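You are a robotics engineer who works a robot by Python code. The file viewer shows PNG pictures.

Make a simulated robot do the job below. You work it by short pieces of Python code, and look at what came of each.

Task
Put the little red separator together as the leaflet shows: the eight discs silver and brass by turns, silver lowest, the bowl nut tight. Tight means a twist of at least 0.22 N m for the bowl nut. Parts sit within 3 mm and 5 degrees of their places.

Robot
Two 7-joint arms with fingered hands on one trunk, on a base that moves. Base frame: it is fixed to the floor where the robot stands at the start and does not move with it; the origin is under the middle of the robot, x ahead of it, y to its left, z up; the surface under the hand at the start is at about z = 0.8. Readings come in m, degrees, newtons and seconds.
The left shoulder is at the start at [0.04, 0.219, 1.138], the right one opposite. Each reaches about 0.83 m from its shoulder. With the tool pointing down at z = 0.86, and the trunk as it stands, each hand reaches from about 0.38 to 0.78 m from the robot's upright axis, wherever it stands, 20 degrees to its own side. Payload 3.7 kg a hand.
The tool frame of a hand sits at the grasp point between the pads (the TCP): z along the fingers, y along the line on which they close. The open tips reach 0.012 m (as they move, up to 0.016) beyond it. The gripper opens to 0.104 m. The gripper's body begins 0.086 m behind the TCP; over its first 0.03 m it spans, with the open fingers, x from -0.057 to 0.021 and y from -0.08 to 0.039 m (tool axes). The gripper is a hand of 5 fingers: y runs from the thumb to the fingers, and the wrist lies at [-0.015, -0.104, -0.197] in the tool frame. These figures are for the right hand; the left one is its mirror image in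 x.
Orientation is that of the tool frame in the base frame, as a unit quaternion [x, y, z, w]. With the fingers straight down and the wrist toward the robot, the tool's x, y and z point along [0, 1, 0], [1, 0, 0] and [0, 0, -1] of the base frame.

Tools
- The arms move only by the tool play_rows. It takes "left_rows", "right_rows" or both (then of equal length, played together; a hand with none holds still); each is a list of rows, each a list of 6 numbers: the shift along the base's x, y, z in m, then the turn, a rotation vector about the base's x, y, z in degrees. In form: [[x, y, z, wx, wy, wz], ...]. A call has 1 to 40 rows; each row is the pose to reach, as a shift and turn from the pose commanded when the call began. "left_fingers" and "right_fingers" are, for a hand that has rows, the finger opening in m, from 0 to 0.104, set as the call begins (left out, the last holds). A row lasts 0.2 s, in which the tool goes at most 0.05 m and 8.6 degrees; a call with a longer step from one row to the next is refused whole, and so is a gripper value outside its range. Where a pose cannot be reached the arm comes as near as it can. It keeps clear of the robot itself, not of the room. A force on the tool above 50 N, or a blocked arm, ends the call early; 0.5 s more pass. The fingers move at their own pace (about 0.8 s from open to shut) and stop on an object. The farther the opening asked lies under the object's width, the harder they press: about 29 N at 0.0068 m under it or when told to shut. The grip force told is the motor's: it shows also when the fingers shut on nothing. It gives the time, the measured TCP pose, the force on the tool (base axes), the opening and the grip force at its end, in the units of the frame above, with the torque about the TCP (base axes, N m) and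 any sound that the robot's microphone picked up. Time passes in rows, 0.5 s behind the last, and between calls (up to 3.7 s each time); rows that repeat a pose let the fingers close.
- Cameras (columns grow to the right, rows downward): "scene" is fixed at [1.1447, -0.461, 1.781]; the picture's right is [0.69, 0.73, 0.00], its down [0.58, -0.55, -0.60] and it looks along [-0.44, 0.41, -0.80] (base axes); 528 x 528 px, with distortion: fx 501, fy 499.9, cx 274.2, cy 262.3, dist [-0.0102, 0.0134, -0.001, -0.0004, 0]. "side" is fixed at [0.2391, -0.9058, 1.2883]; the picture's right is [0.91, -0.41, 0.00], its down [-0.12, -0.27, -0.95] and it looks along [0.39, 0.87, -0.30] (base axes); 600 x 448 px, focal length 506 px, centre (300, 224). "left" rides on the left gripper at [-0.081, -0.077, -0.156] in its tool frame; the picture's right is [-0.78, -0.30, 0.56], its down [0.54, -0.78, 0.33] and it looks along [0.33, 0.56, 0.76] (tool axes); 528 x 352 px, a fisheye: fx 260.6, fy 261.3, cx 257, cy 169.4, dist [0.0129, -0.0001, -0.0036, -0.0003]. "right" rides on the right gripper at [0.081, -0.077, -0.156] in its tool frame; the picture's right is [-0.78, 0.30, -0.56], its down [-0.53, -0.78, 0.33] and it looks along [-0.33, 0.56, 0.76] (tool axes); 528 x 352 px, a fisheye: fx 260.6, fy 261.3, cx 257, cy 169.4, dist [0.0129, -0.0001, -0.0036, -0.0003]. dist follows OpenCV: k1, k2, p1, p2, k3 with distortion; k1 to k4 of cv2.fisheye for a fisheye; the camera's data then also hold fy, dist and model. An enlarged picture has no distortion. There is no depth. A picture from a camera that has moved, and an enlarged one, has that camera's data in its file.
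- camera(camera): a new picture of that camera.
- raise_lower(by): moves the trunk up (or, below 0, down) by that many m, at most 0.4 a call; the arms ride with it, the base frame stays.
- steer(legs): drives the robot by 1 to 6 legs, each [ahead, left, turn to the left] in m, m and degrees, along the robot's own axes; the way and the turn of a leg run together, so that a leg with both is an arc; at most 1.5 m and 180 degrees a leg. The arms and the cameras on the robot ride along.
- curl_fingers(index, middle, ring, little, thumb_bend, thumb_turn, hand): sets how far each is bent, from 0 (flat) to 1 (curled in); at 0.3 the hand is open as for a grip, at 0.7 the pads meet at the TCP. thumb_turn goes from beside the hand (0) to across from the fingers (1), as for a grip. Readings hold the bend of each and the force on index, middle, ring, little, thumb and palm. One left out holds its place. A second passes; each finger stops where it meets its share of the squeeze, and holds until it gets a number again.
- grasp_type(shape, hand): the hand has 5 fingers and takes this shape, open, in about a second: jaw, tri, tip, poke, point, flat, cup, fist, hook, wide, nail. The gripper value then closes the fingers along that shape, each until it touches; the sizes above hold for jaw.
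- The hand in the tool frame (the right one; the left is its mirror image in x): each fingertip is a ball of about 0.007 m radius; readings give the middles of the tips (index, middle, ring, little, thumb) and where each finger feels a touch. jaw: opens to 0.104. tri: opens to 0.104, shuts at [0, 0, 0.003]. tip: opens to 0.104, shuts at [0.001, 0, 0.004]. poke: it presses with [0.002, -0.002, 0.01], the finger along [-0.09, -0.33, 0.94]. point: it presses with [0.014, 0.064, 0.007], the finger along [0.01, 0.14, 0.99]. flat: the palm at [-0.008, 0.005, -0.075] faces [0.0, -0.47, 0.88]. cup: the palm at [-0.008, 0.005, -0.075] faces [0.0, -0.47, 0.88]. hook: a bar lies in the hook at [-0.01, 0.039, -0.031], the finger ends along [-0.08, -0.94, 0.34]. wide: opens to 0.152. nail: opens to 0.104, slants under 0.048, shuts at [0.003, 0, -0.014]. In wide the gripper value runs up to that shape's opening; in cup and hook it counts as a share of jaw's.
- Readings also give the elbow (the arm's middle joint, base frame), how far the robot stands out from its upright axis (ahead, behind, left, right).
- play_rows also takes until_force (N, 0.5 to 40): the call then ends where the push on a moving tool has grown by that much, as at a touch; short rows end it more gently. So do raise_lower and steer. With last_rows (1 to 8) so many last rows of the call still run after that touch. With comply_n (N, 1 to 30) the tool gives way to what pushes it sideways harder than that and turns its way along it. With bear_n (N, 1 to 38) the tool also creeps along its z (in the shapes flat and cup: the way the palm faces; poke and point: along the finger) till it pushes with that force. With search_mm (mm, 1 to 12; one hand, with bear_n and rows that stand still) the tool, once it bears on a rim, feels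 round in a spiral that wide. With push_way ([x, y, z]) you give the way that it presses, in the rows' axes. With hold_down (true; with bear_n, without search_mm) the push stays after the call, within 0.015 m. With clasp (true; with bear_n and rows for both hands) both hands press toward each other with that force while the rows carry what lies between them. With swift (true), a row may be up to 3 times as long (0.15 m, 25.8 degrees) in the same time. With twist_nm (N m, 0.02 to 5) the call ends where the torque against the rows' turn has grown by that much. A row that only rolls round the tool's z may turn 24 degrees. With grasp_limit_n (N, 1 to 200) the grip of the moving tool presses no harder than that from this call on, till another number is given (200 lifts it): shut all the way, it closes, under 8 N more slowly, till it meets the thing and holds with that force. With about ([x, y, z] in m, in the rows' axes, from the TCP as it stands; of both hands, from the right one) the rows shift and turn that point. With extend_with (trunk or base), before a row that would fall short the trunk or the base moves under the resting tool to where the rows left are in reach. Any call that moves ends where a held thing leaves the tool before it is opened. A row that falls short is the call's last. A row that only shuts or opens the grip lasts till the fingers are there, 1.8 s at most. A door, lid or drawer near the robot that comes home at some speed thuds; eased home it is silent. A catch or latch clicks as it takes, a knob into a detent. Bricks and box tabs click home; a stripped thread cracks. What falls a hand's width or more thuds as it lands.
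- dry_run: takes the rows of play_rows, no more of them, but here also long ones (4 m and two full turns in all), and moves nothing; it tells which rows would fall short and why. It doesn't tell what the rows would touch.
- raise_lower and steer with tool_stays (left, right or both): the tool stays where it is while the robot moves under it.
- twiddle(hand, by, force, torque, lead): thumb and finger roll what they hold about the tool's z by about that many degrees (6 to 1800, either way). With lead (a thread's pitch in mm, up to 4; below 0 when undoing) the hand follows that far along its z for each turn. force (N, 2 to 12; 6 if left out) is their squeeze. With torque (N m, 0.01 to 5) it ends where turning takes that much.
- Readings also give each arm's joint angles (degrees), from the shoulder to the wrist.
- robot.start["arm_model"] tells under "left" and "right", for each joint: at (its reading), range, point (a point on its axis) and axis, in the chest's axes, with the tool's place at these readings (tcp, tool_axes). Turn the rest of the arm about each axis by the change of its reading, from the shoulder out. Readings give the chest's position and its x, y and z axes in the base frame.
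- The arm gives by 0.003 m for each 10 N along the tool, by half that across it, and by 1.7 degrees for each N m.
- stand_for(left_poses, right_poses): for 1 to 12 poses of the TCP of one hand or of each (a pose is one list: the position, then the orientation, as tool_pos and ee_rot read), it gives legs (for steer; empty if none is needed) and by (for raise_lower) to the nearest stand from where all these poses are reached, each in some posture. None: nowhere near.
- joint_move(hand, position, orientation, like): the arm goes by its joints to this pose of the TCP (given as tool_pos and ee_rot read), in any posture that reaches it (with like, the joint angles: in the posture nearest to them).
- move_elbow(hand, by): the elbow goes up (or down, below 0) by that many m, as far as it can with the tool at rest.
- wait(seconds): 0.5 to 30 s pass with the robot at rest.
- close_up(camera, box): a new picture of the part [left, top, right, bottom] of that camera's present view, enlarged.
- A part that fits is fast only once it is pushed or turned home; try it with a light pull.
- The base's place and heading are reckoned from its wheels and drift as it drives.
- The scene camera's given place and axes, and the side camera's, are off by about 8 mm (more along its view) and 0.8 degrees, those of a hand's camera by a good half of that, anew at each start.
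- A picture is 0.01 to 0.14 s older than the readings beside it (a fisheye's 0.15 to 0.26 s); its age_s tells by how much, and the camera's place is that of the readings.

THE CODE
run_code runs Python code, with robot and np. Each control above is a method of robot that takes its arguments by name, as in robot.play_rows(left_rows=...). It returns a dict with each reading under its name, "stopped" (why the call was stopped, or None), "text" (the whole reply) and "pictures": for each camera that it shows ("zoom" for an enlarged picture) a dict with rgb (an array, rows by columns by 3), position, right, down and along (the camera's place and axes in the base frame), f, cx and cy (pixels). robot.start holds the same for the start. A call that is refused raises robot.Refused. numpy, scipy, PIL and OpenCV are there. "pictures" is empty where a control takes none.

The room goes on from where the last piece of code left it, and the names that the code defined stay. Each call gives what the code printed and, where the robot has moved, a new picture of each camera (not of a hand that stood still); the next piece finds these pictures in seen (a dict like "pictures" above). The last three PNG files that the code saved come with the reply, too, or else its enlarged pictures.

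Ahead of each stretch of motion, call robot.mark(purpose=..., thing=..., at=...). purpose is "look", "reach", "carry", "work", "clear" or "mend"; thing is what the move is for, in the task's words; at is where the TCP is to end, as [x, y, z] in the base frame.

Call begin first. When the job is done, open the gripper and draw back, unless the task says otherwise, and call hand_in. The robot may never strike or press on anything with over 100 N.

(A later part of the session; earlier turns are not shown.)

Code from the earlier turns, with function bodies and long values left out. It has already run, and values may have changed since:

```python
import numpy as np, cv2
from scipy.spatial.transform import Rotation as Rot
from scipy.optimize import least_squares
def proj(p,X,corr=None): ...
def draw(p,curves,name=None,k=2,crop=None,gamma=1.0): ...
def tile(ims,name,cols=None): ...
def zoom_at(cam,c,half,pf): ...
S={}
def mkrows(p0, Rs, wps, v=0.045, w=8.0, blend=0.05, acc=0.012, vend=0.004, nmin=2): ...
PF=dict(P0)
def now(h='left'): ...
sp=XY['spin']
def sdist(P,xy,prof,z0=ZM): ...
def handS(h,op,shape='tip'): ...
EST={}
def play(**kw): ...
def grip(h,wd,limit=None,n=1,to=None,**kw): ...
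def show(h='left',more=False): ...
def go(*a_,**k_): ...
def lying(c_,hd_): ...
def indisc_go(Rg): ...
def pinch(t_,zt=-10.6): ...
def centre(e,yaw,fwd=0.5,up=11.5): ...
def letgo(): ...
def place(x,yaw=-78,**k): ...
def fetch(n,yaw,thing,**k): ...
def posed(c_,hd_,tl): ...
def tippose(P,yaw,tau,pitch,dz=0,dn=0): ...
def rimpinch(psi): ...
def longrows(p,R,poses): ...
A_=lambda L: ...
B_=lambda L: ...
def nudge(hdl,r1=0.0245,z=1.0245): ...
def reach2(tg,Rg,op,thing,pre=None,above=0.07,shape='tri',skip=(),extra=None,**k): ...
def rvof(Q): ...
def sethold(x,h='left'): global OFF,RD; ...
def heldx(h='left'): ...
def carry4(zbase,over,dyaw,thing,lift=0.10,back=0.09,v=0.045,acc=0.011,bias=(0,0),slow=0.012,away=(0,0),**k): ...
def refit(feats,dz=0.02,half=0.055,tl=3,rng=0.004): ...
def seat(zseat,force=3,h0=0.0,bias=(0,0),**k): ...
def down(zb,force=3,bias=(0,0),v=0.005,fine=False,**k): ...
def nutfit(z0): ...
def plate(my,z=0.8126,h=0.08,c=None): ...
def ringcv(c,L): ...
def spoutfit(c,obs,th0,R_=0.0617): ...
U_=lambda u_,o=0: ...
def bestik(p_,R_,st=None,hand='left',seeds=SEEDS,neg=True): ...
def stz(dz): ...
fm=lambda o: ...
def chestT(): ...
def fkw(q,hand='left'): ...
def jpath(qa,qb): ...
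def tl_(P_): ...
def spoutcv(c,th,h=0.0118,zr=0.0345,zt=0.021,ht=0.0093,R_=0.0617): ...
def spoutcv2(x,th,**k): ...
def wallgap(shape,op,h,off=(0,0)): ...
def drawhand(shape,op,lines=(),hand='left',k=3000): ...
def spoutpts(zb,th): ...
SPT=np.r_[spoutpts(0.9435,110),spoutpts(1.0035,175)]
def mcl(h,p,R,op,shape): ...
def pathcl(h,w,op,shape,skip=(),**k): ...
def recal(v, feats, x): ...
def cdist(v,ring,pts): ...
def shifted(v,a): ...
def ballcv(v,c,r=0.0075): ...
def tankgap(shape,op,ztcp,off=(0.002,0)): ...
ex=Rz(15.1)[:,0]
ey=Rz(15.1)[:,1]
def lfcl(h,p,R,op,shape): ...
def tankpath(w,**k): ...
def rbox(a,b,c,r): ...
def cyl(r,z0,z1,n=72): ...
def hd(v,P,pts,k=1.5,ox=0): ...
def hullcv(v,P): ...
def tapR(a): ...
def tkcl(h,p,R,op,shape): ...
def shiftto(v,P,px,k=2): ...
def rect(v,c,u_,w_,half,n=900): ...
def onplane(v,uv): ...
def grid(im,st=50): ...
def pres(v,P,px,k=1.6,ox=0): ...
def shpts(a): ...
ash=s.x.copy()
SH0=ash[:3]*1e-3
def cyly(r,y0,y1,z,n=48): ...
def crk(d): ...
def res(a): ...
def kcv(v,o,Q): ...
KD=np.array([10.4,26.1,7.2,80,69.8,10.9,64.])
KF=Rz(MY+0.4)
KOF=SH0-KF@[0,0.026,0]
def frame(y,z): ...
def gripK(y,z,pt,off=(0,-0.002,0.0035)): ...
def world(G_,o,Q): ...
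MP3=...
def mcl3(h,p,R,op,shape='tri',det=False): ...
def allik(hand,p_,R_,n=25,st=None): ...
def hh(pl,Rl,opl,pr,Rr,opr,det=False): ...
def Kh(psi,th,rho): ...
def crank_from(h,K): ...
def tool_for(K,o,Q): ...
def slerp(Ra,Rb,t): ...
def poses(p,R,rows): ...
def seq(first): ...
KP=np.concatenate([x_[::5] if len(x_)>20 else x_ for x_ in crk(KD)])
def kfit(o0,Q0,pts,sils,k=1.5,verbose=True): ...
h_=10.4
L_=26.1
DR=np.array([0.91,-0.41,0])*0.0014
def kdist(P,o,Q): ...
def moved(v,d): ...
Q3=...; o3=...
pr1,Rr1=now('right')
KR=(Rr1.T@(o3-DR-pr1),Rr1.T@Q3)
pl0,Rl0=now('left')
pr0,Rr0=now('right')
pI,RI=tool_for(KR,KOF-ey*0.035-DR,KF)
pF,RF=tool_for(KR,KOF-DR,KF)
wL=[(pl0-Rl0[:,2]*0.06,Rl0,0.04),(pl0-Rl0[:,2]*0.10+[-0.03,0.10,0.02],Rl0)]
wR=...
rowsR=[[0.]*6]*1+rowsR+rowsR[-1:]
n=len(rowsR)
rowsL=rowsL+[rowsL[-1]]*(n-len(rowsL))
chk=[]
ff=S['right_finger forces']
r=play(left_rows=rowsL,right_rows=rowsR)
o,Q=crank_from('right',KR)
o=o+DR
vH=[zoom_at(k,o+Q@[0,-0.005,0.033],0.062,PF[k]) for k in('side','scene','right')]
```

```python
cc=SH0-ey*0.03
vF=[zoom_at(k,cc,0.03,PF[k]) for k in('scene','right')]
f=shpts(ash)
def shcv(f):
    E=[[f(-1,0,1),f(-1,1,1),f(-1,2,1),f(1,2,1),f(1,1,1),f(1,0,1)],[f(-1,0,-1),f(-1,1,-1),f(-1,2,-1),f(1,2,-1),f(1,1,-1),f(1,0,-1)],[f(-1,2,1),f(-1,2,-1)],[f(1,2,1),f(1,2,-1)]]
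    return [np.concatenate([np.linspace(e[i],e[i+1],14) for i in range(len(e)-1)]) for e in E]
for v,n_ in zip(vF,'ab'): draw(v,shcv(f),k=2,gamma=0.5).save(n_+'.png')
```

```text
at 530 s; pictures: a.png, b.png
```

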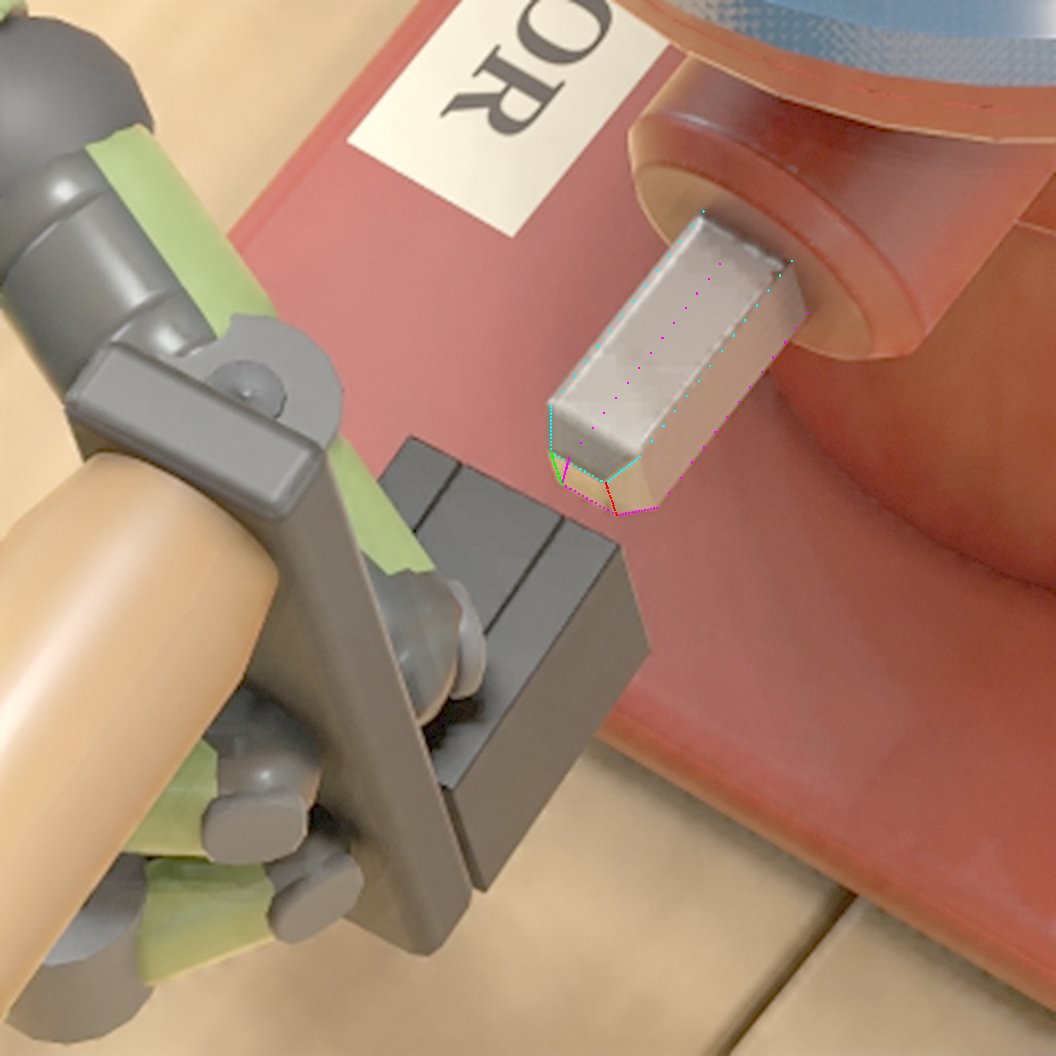

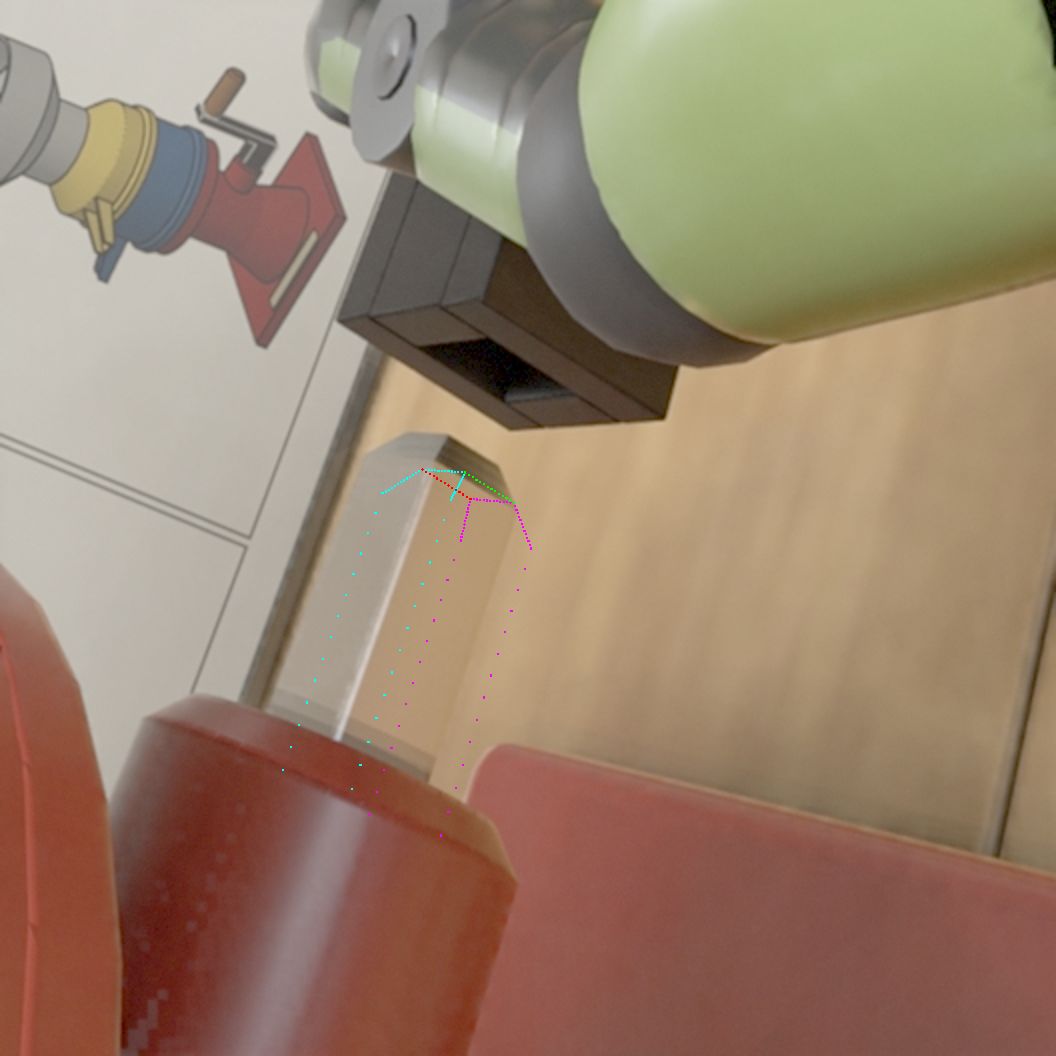

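```python
f=shpts(ash)
Ps=np.array([f(1,2,1),f(-1,2,1),f(-1,2,-1),f(1,1,1),f(-1,1,1),f(-1,1,-1)]); px=np.array([(405,433),(447,435),(498,466),(365,456),(428,470),(514,503)])/2
e_=px-proj(vF[1],Ps); print(e_.round(1)); vR=shifted(vF[1],e_.mean(0))
o4,Q4=kfit(o,Q,[(vF[0],0,[(-h_,L_,h_),(h_,L_,h_),(h_,L_,-h_),(h_,0,h_),(h_,0,-h_)],[(411,436),(622,547),(650,650),(452,787),(485,892)]),
 (vR,0,[(h_,L_,h_),(-h_,L_,h_),(-h_,L_,-h_),(h_,L_,-h_)],[(338,320),(483,302),(666,419),(511,430)]),(vH[1],0,[(0,-64,69.8)],[(333,698)])],
 [(vF[0],0,'arm',[(345,515),(440,800),(200,388)]),(vH[0],0,'hdl',[(720,165),(900,235),(680,310),(860,385),(968,315)]),(vH[0],0,'arm',[(527,200),(503,420),(626,340),(570,125)]),
  (vH[1],0,'hdl',[(420,470),(320,615),(520,570),(420,700)])],k=2)
def rel(o,Q):
    m=o+Q@[0,0.0261,0]; print('mouth in shaft frame',((m-SH0)@KF*1e3).round(1),'rot',np.degrees(Rot.from_matrix(KF.T@Q).as_rotvec()).round(1))
rel(o4,Q4)
tile([draw(v,kcv(v,o4,Q4),k=1.7,gamma=0.5) for v in (vF[0],vR)],'a.png'); tile([draw(v,kcv(v,o4,Q4),k=1.6,gamma=0.6) for v in vH[:2]],'b.png')
```

```text
[[ -8.5 -18. ]
 [ -8.8 -18.5]
 [ -7.7 -18.2]
 [ -8.5 -18.4]
 [-11.3 -14.6]
 [ -8.3 -22.5]]
[-1.15  2.6  -2.68 -0.28  2.16  4.79] [-1.4  3.8 -4.2 -0.8 -3.6 -1.2 -2.8  5.6 -3.1  2.8 -0.9  4.8 -1.9  2.9
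 -6.   0.6 -4.1  1.2  1.   6.6 -1.  -0.3 -3.6  2.8 -0.3 -1.8  1.6 -1.
 -1.8 -1.5  3.6  2.3  1.6  1.2  4.7 -0.3]
mouth in shaft frame [ -0.6 -32.1  -1. ] rot [0.5 2.3 5. ]
at 530 s; pictures: a.png, b.png
```

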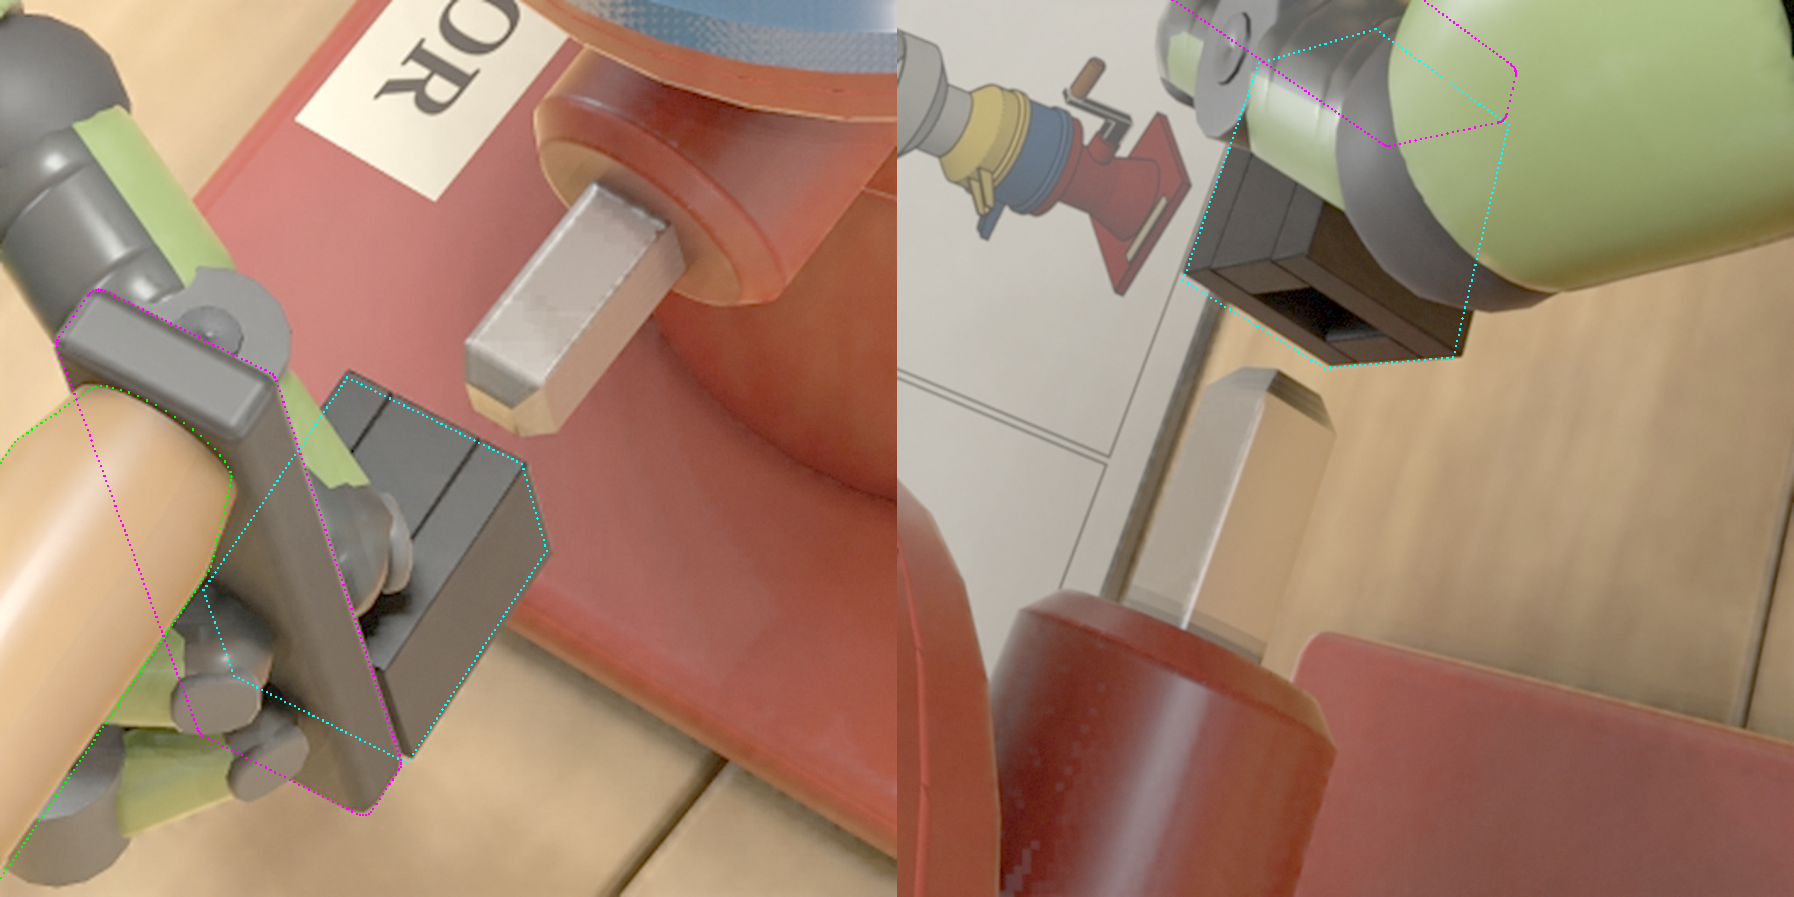

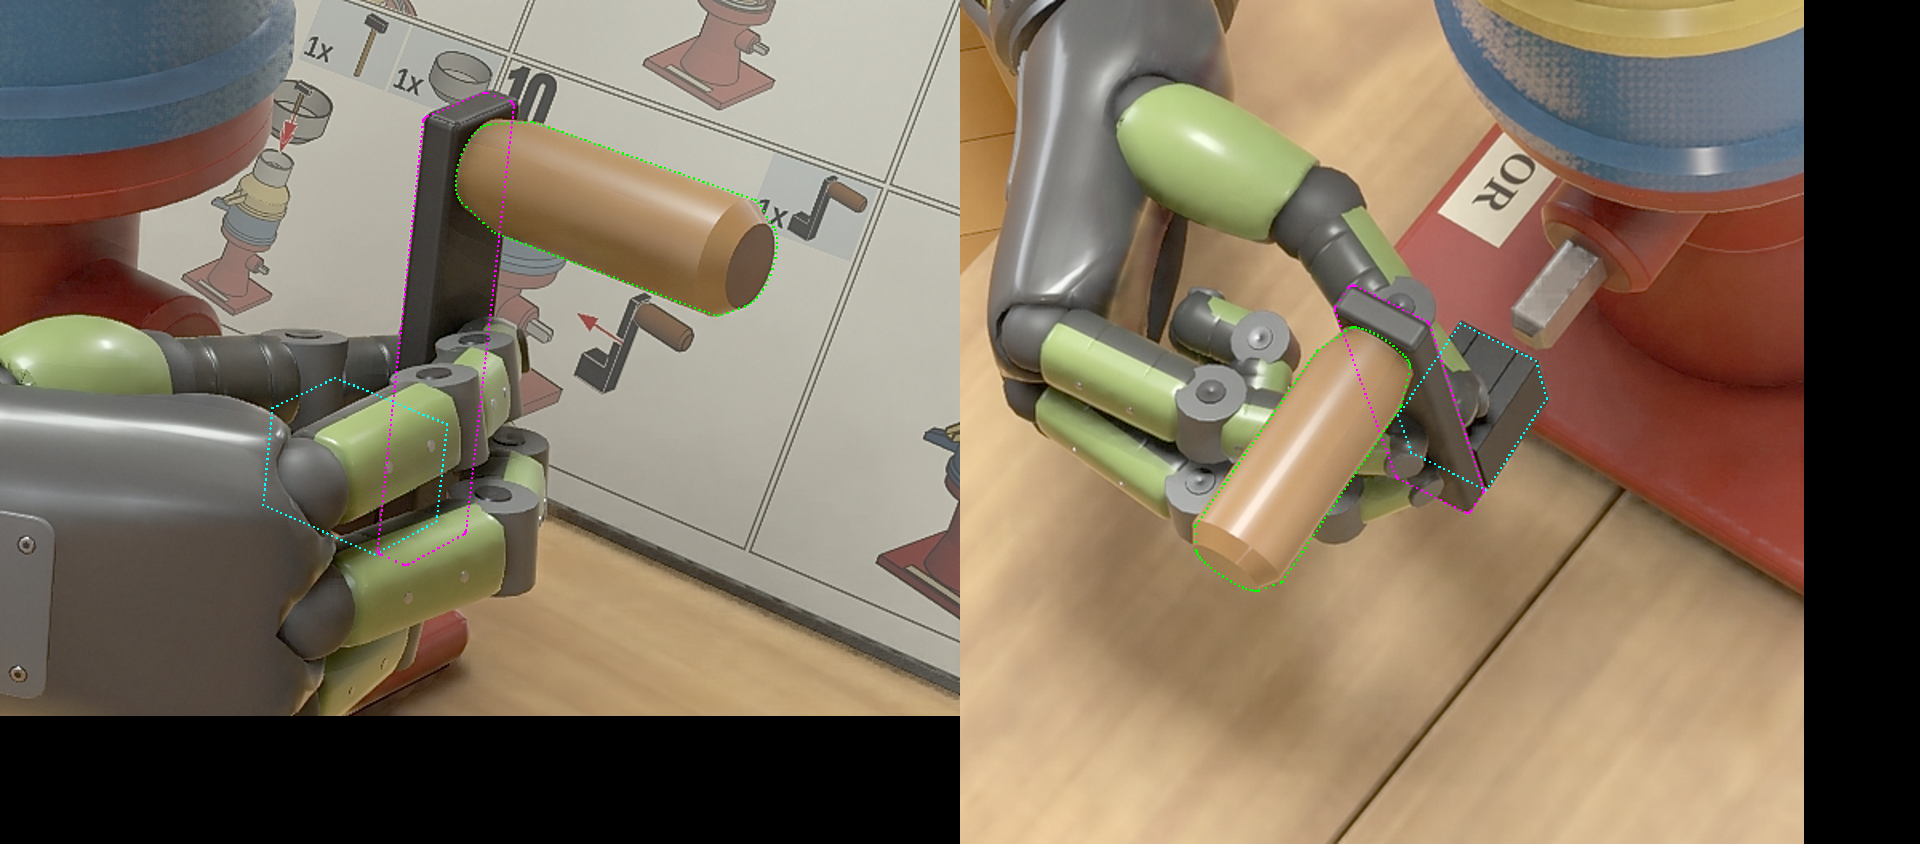

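```python
def kfit2(o0,Q0,pts,sils,k=2,sd=0.5):
    def res(a):
        o=o0+a[:3]*1e-3; Q=Rot.from_rotvec(np.radians(a[3:6])).as_matrix()@Q0; d=KD+a[6:]; M=dict(zip(('hub','arm','hdl'),crk(d)))
        def mp(P):
            P=np.array(P,float); return np.array([[np.sign(x)*d[0],d[1]*(y>1),np.sign(z)*d[0]] if abs(z)<11 else [0,-d[6],d[4]] for x,y,z in P])
        r=[pres(v,mp(P)*1e-3@Q.T+o,px,k,ox) for v,ox,P,px in pts]+[hd(v,M[n_]@Q.T+o,px,k,ox) for v,ox,n_,px in sils]+[a[6:]/sd]
        return np.concatenate(r)
    s=least_squares(res,np.zeros(13)+0.1,diff_step=1e-3,jac='3-point',loss='soft_l1',f_scale=2); print((KD+s.x[6:]).round(1),s.fun.round(1))
    return o0+s.x[:3]*1e-3,Rot.from_rotvec(np.radians(s.x[3:6])).as_matrix()@Q0,KD+s.x[6:]
o5,Q5,d5=kfit2(o4,Q4,[(vF[0],0,[(-h_,L_,h_),(h_,L_,h_),(h_,L_,-h_),(h_,0,h_),(h_,0,-h_)],[(411,436),(622,547),(650,650),(452,787),(485,892)]),
 (vR,0,[(h_,L_,h_),(-h_,L_,h_),(-h_,L_,-h_),(h_,L_,-h_)],[(338,320),(483,302),(666,419),(511,430)]),(vH[1],0,[(0,-64,69.8)],[(333,698)])],
 [(vF[0],0,'arm',[(345,515),(440,800),(200,388)]),(vH[0],0,'hdl',[(720,165),(900,235),(680,310),(860,385),(968,315)]),(vH[0],0,'arm',[(527,200),(503,420),(626,340),(570,125)]),
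  (vH[1],0,'hdl',[(420,470),(320,615),(520,570),(420,700)])])
m=o5+Q5@[0,d5[1]*1e-3,0]; print(((m-SH0)@KF*1e3).round(1),np.degrees(Rot.from_matrix(KF.T@Q5).as_rotvec()).round(1))
print('tip',((np.mean([f(i,2,j) for i in(-1,1) for j in(-1,1)],0)-SH0)@KF*1e3).round(1))
```

```text
[10.8 25.3  7.8 80.9 71.1 11.2 63.1] [-5.1  2.  -4.4  1.  -3.3  0.4 -1.5  4.2 -1.2  1.  -2.3  2.  -1.9 -0.1
 -1.9  1.9 -2.1  2.2  0.8  5.4 -0.8 -2.  -0.8  0.4 -0.8 -1.3  0.1  0.2
 -0.8 -2.9  0.7  2.2  0.4 -0.2  4.4 -0.3  0.8 -1.5  1.2  1.9  2.5  0.5
 -1.8]
[ -0.9 -32.2  -0.9] [1.4 2.9 4.4]
tip [  0.3 -25.    0. ]
at 530 s; pictures: none, as the robot has not moved
```

```python
Qe=KF@Rot.from_rotvec(np.radians([1.0,2.6,4.7])).as_matrix(); me=SH0+KF@np.array([-0.4,-32.1,-1.2])*1e-3
p,R=now('right'); MO=R.T@(me-p); MQ=R.T@Qe
def toolK(y,dx=0.2,dz=0.0,Q=KF):
    R_=Q@MQ.T; return SH0+KF@np.array([dx,y,dz])*1e-3-R_@MO,R_
t1=toolK(-26.0)
robot.mark(purpose='carry',thing='crank',at=toolK(0)[0].tolist())
go('right',[t1],v=0.004,w=2,acc=0.003,vend=0.002,check=True,tail=1)
p,R=now('right'); o=p+R@MO-R@MQ@[0,0.0261,0]; Q=R@MQ; rel(o,Q)
vF=[zoom_at(k,cc,0.03,PF[k]) for k in('scene','right')]; vH=[zoom_at(k,o+Q@[0,-0.005,0.033],0.062,PF[k]) for k in('side','scene')]
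oi=SH0+KF@[0.0003,-0.052,0]
draw(vF[0],kcv(vF[0],oi,KF),k=2,gamma=0.5).save('a.png'); draw(vF[1],shcv(f),k=2,gamma=0.5).save('b.png')
tile([draw(v,kcv(v,oi,KF),k=1.6,gamma=0.6) for v in vH],'c.png')
```

```text
go n=5 err [-0.   1.5  0.4] [0.1 0.1 0.1] | t 531.5 stop None right pos [ 0.694  -0.3094  0.9136] F [-0.1, -1.9, -0.3] Fmean None M [0.03, -0.01, 0.02] w 0.0013 g 19.6 ff [8.4, 12.7, 0.0, 0.0, 19.3, 0.0] q [38, 20, -64, 72, -58, -51, -168] touch [[0.0092, 0.0021, 0.0027], [-0.0081, 0.0011, 0.0041], None, None, [-0.0011, -0.0074, 0.003]]
mouth in shaft frame [  0.5 -24.5   0.5] rot [0.1 0.1 0.1]
at 532 s; pictures: scene, right, side, a.png, b.png, c.png
```

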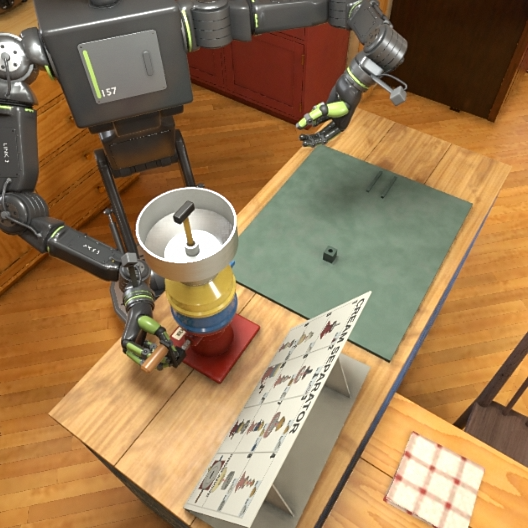

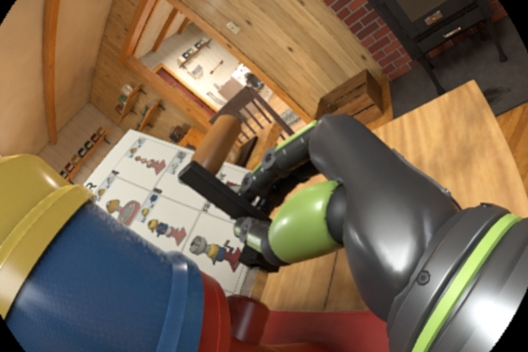

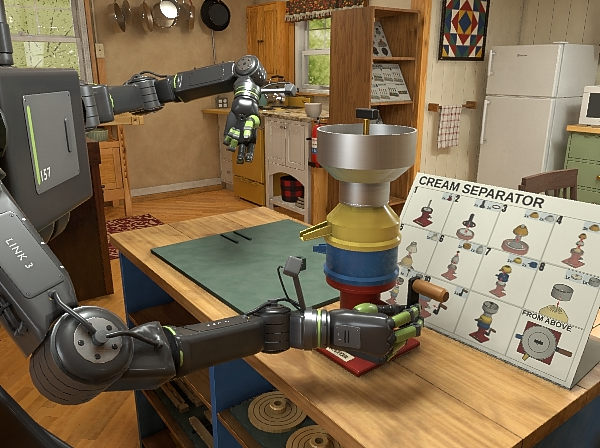

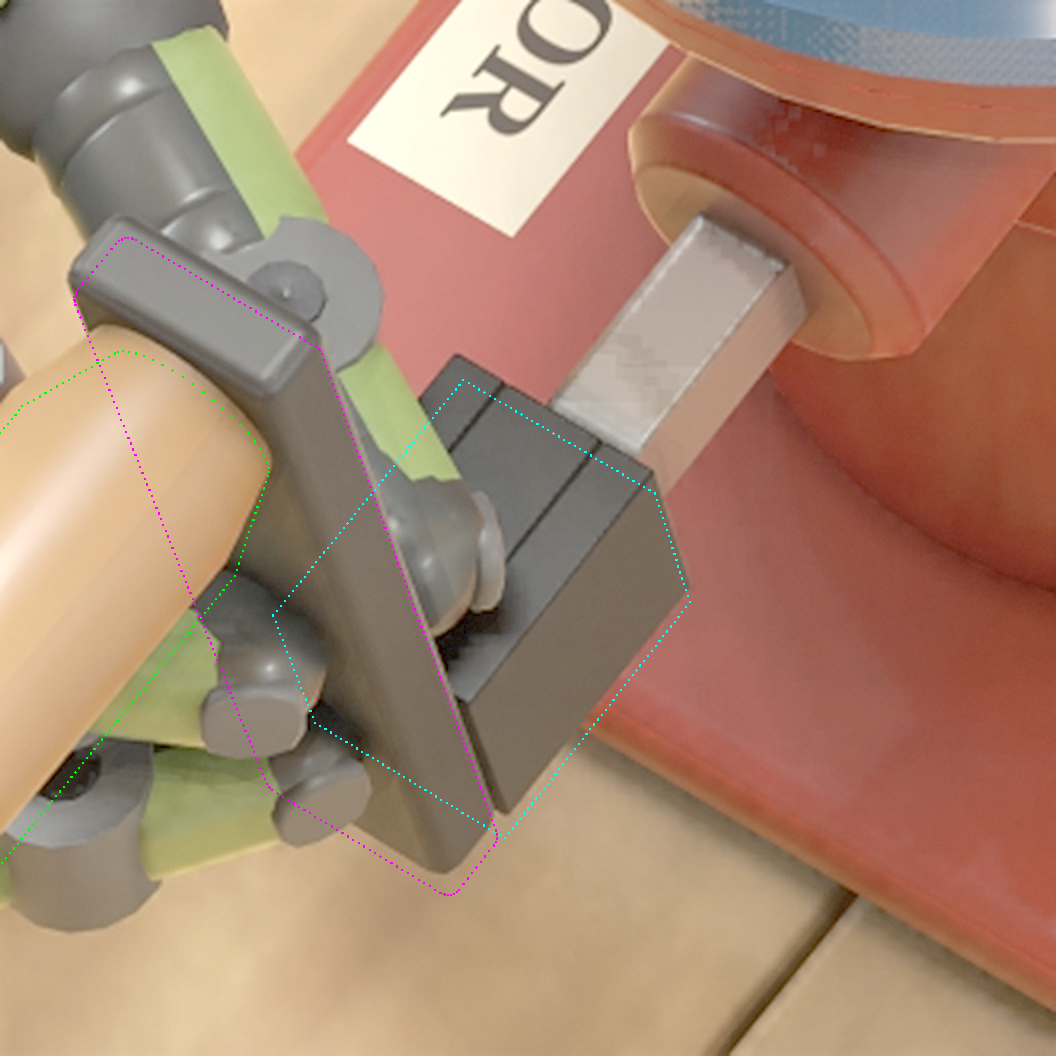

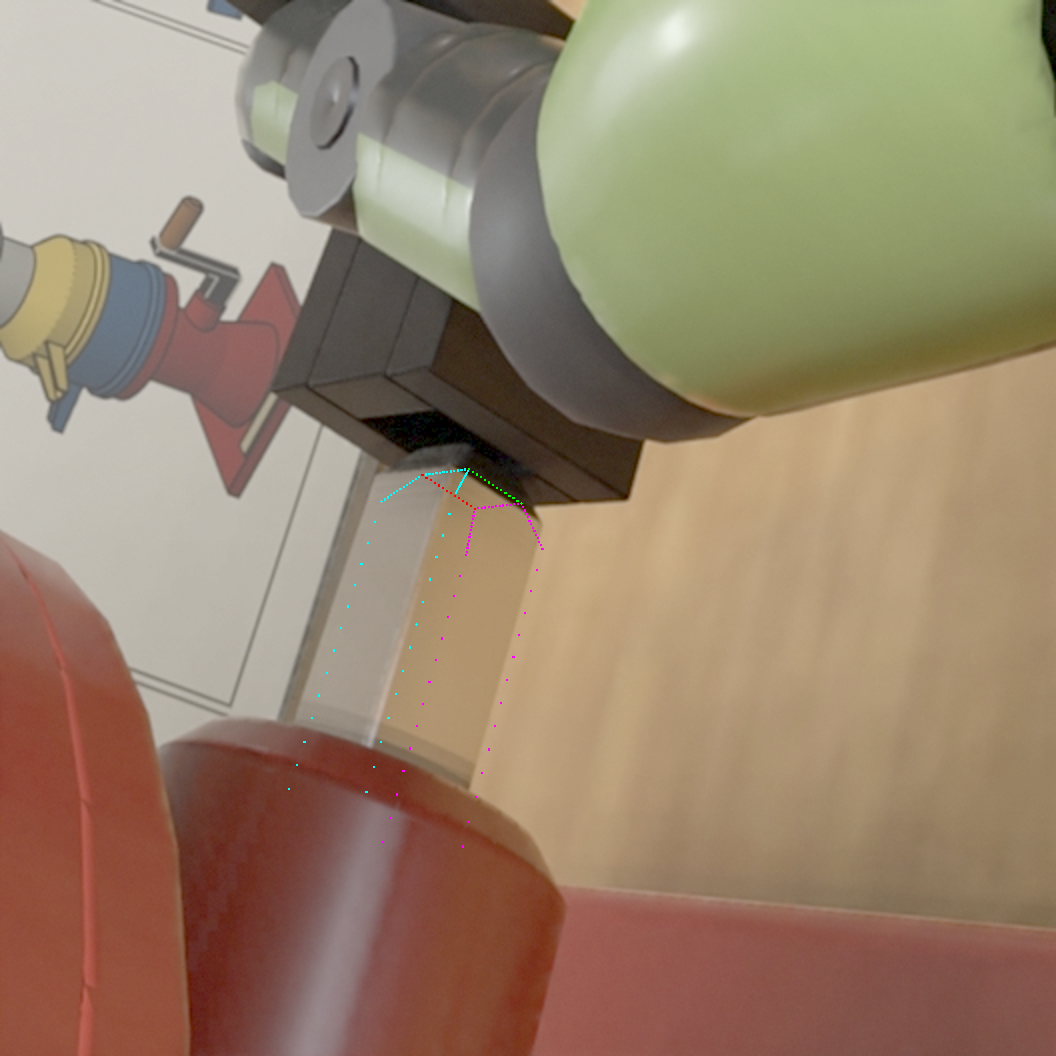

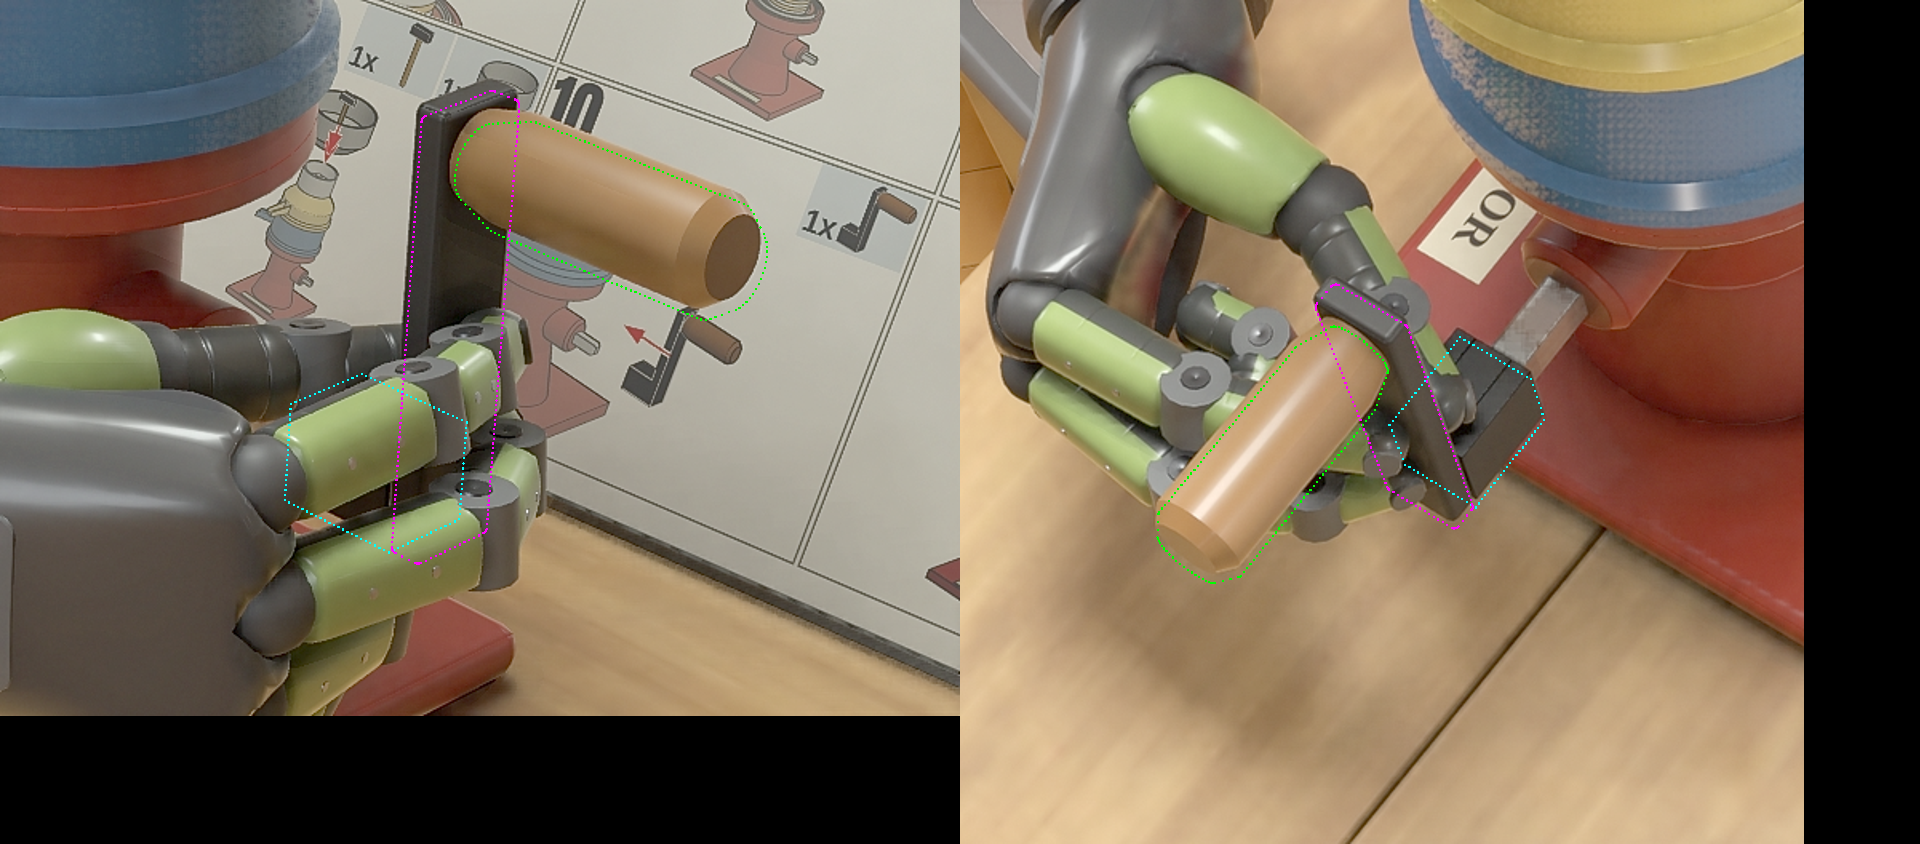

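```python
Ps=np.array([f(1,1,1),f(-1,1,1),f(-1,1,-1),f(-1,2,1)]); px=np.array([(378,474),(447,468),(540,522),(470,445)])/2
e_=px-proj(vF[1],Ps); print(e_.round(1)); vR=shifted(vF[1],e_.mean(0))
o6,Q6,d6=kfit2(o,Q,[(vF[0],0,[(-h_,L_,h_),(h_,L_,h_),(h_,L_,-h_),(h_,0,h_),(h_,0,-h_)],[(457,353),(652,472),(686,582),(466,701),(506,815)]),
 (vR,0,[(h_,L_,h_),(-h_,L_,h_),(-h_,L_,-h_)],[(273,388),(433,368),(628,498)])],
 [(vF[0],0,'arm',[(350,420),(470,750),(220,272)]),(vH[0],0,'hdl',(np.array([(600,137),(720,186),(580,258),(680,300),(760,245)])*2/1.6).tolist()),(vH[0],0,'arm',(np.array([(416,160),(403,300),(508,270),(455,95)])*2/1.6).tolist()),
  (vH[1],0,'hdl',((np.array([(1250,380),(1180,470),(1340,445),(1260,538)])-[960,0])*2/1.6).tolist())])
m=o6+Q6@[0,d6[1]*1e-3,0]; print(((m-SH0)@KF*1e3).round(1),np.degrees(Rot.from_matrix(KF.T@Q6).as_rotvec()).round(1))
print(EST['right'][0]-now('right')[0])
```

```text
[[ -1.5 -13.5]
 [ -4.2 -12.2]
 [ -1.  -13.1]
 [  0.9 -11.8]]
[10.7 25.6  8.1 79.4 69.9 11.  63.7] [-0.7  0.2 -0.3  0.   1.1  0.4 -1.2  2.6 -0.9 -0.4  0.7  1.2 -1.3 -0.5
 -0.1  0.   0.2 -1.9  0.6 -0.7 -1.  -0.4 -1.1 -0.4 -1.8 -0.5  1.1 -1.4
  3.4  0.6  1.9  0.1  0.6 -0.9  1.7 -1.2  0.2  0.1 -0.6]
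[ -0.1 -25.3   2.9] [ 0.4  0.1 -0.6]
[ 2.83891364e-05 -1.45621889e-03 -4.03672704e-04]
at 532 s; pictures: none, as the robot has not moved
```

```python
ey_=KF[:,1]; ex_=KF[:,0]
steps=[(0,-1.4),(0.5,-2.6),(2,-2.7),(4.5,-2.7)]+[(4.5+3.5*i,-2.7) for i in range(1,8)]
rows=[[*map(float,(ey_*a+ex_*0.3+np.array([0,0,b]))*1e-3),0,0,0] for a,b in steps]
p0_=now('right')[0]
robot.mark(purpose='work',thing='crank',at=(p0_+np.array(rows[-1][:3])).tolist())
r=play(right_rows=rows,until_force=9); now('right'); show('right'); print(((now('right')[0]-p0_)@KF*1e3).round(1),S.get('heard'),[l for l in r['text'].split('\n') if 'heard' in l or 'sound' in l])
vF=[zoom_at(k,cc+ey*0.012,0.03,PF[k]) for k in('scene','right')]; vH=[zoom_at(k,KOF+KF@[0,-0.01,0.033],0.062,PF[k]) for k in('side','scene')]
tile([draw(v,kcv(v,KOF,KF) if v is vF[0] else [],k=1.7,gamma=0.5) for v in vF],'a.png')
tile([draw(v,kcv(v,KOF,KF),k=1.6,gamma=0.6) for v in vH],'c.png')
```

```text
t 534.1 stop None right pos [ 0.6868 -0.2863  0.9124] F [2.3, -6.8, -0.2] Fmean None M [-0.04, 0.02, -0.01] w 0.0013 g 19.7 ff [10.3, 13.7, 0.1, 0.1, 17.2, 0.0] q [37, 18, -64, 74, -58, -54, -170] touch [[0.0095, 0.0005, 0.0027], [-0.0091, 0.0008, 0.0036], None, None, [-0.0009, -0.0066, 0.003]]
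[-0.8 24.2 -1.2] thud []
at 534 s; pictures: scene, right, side, a.png, c.png
```

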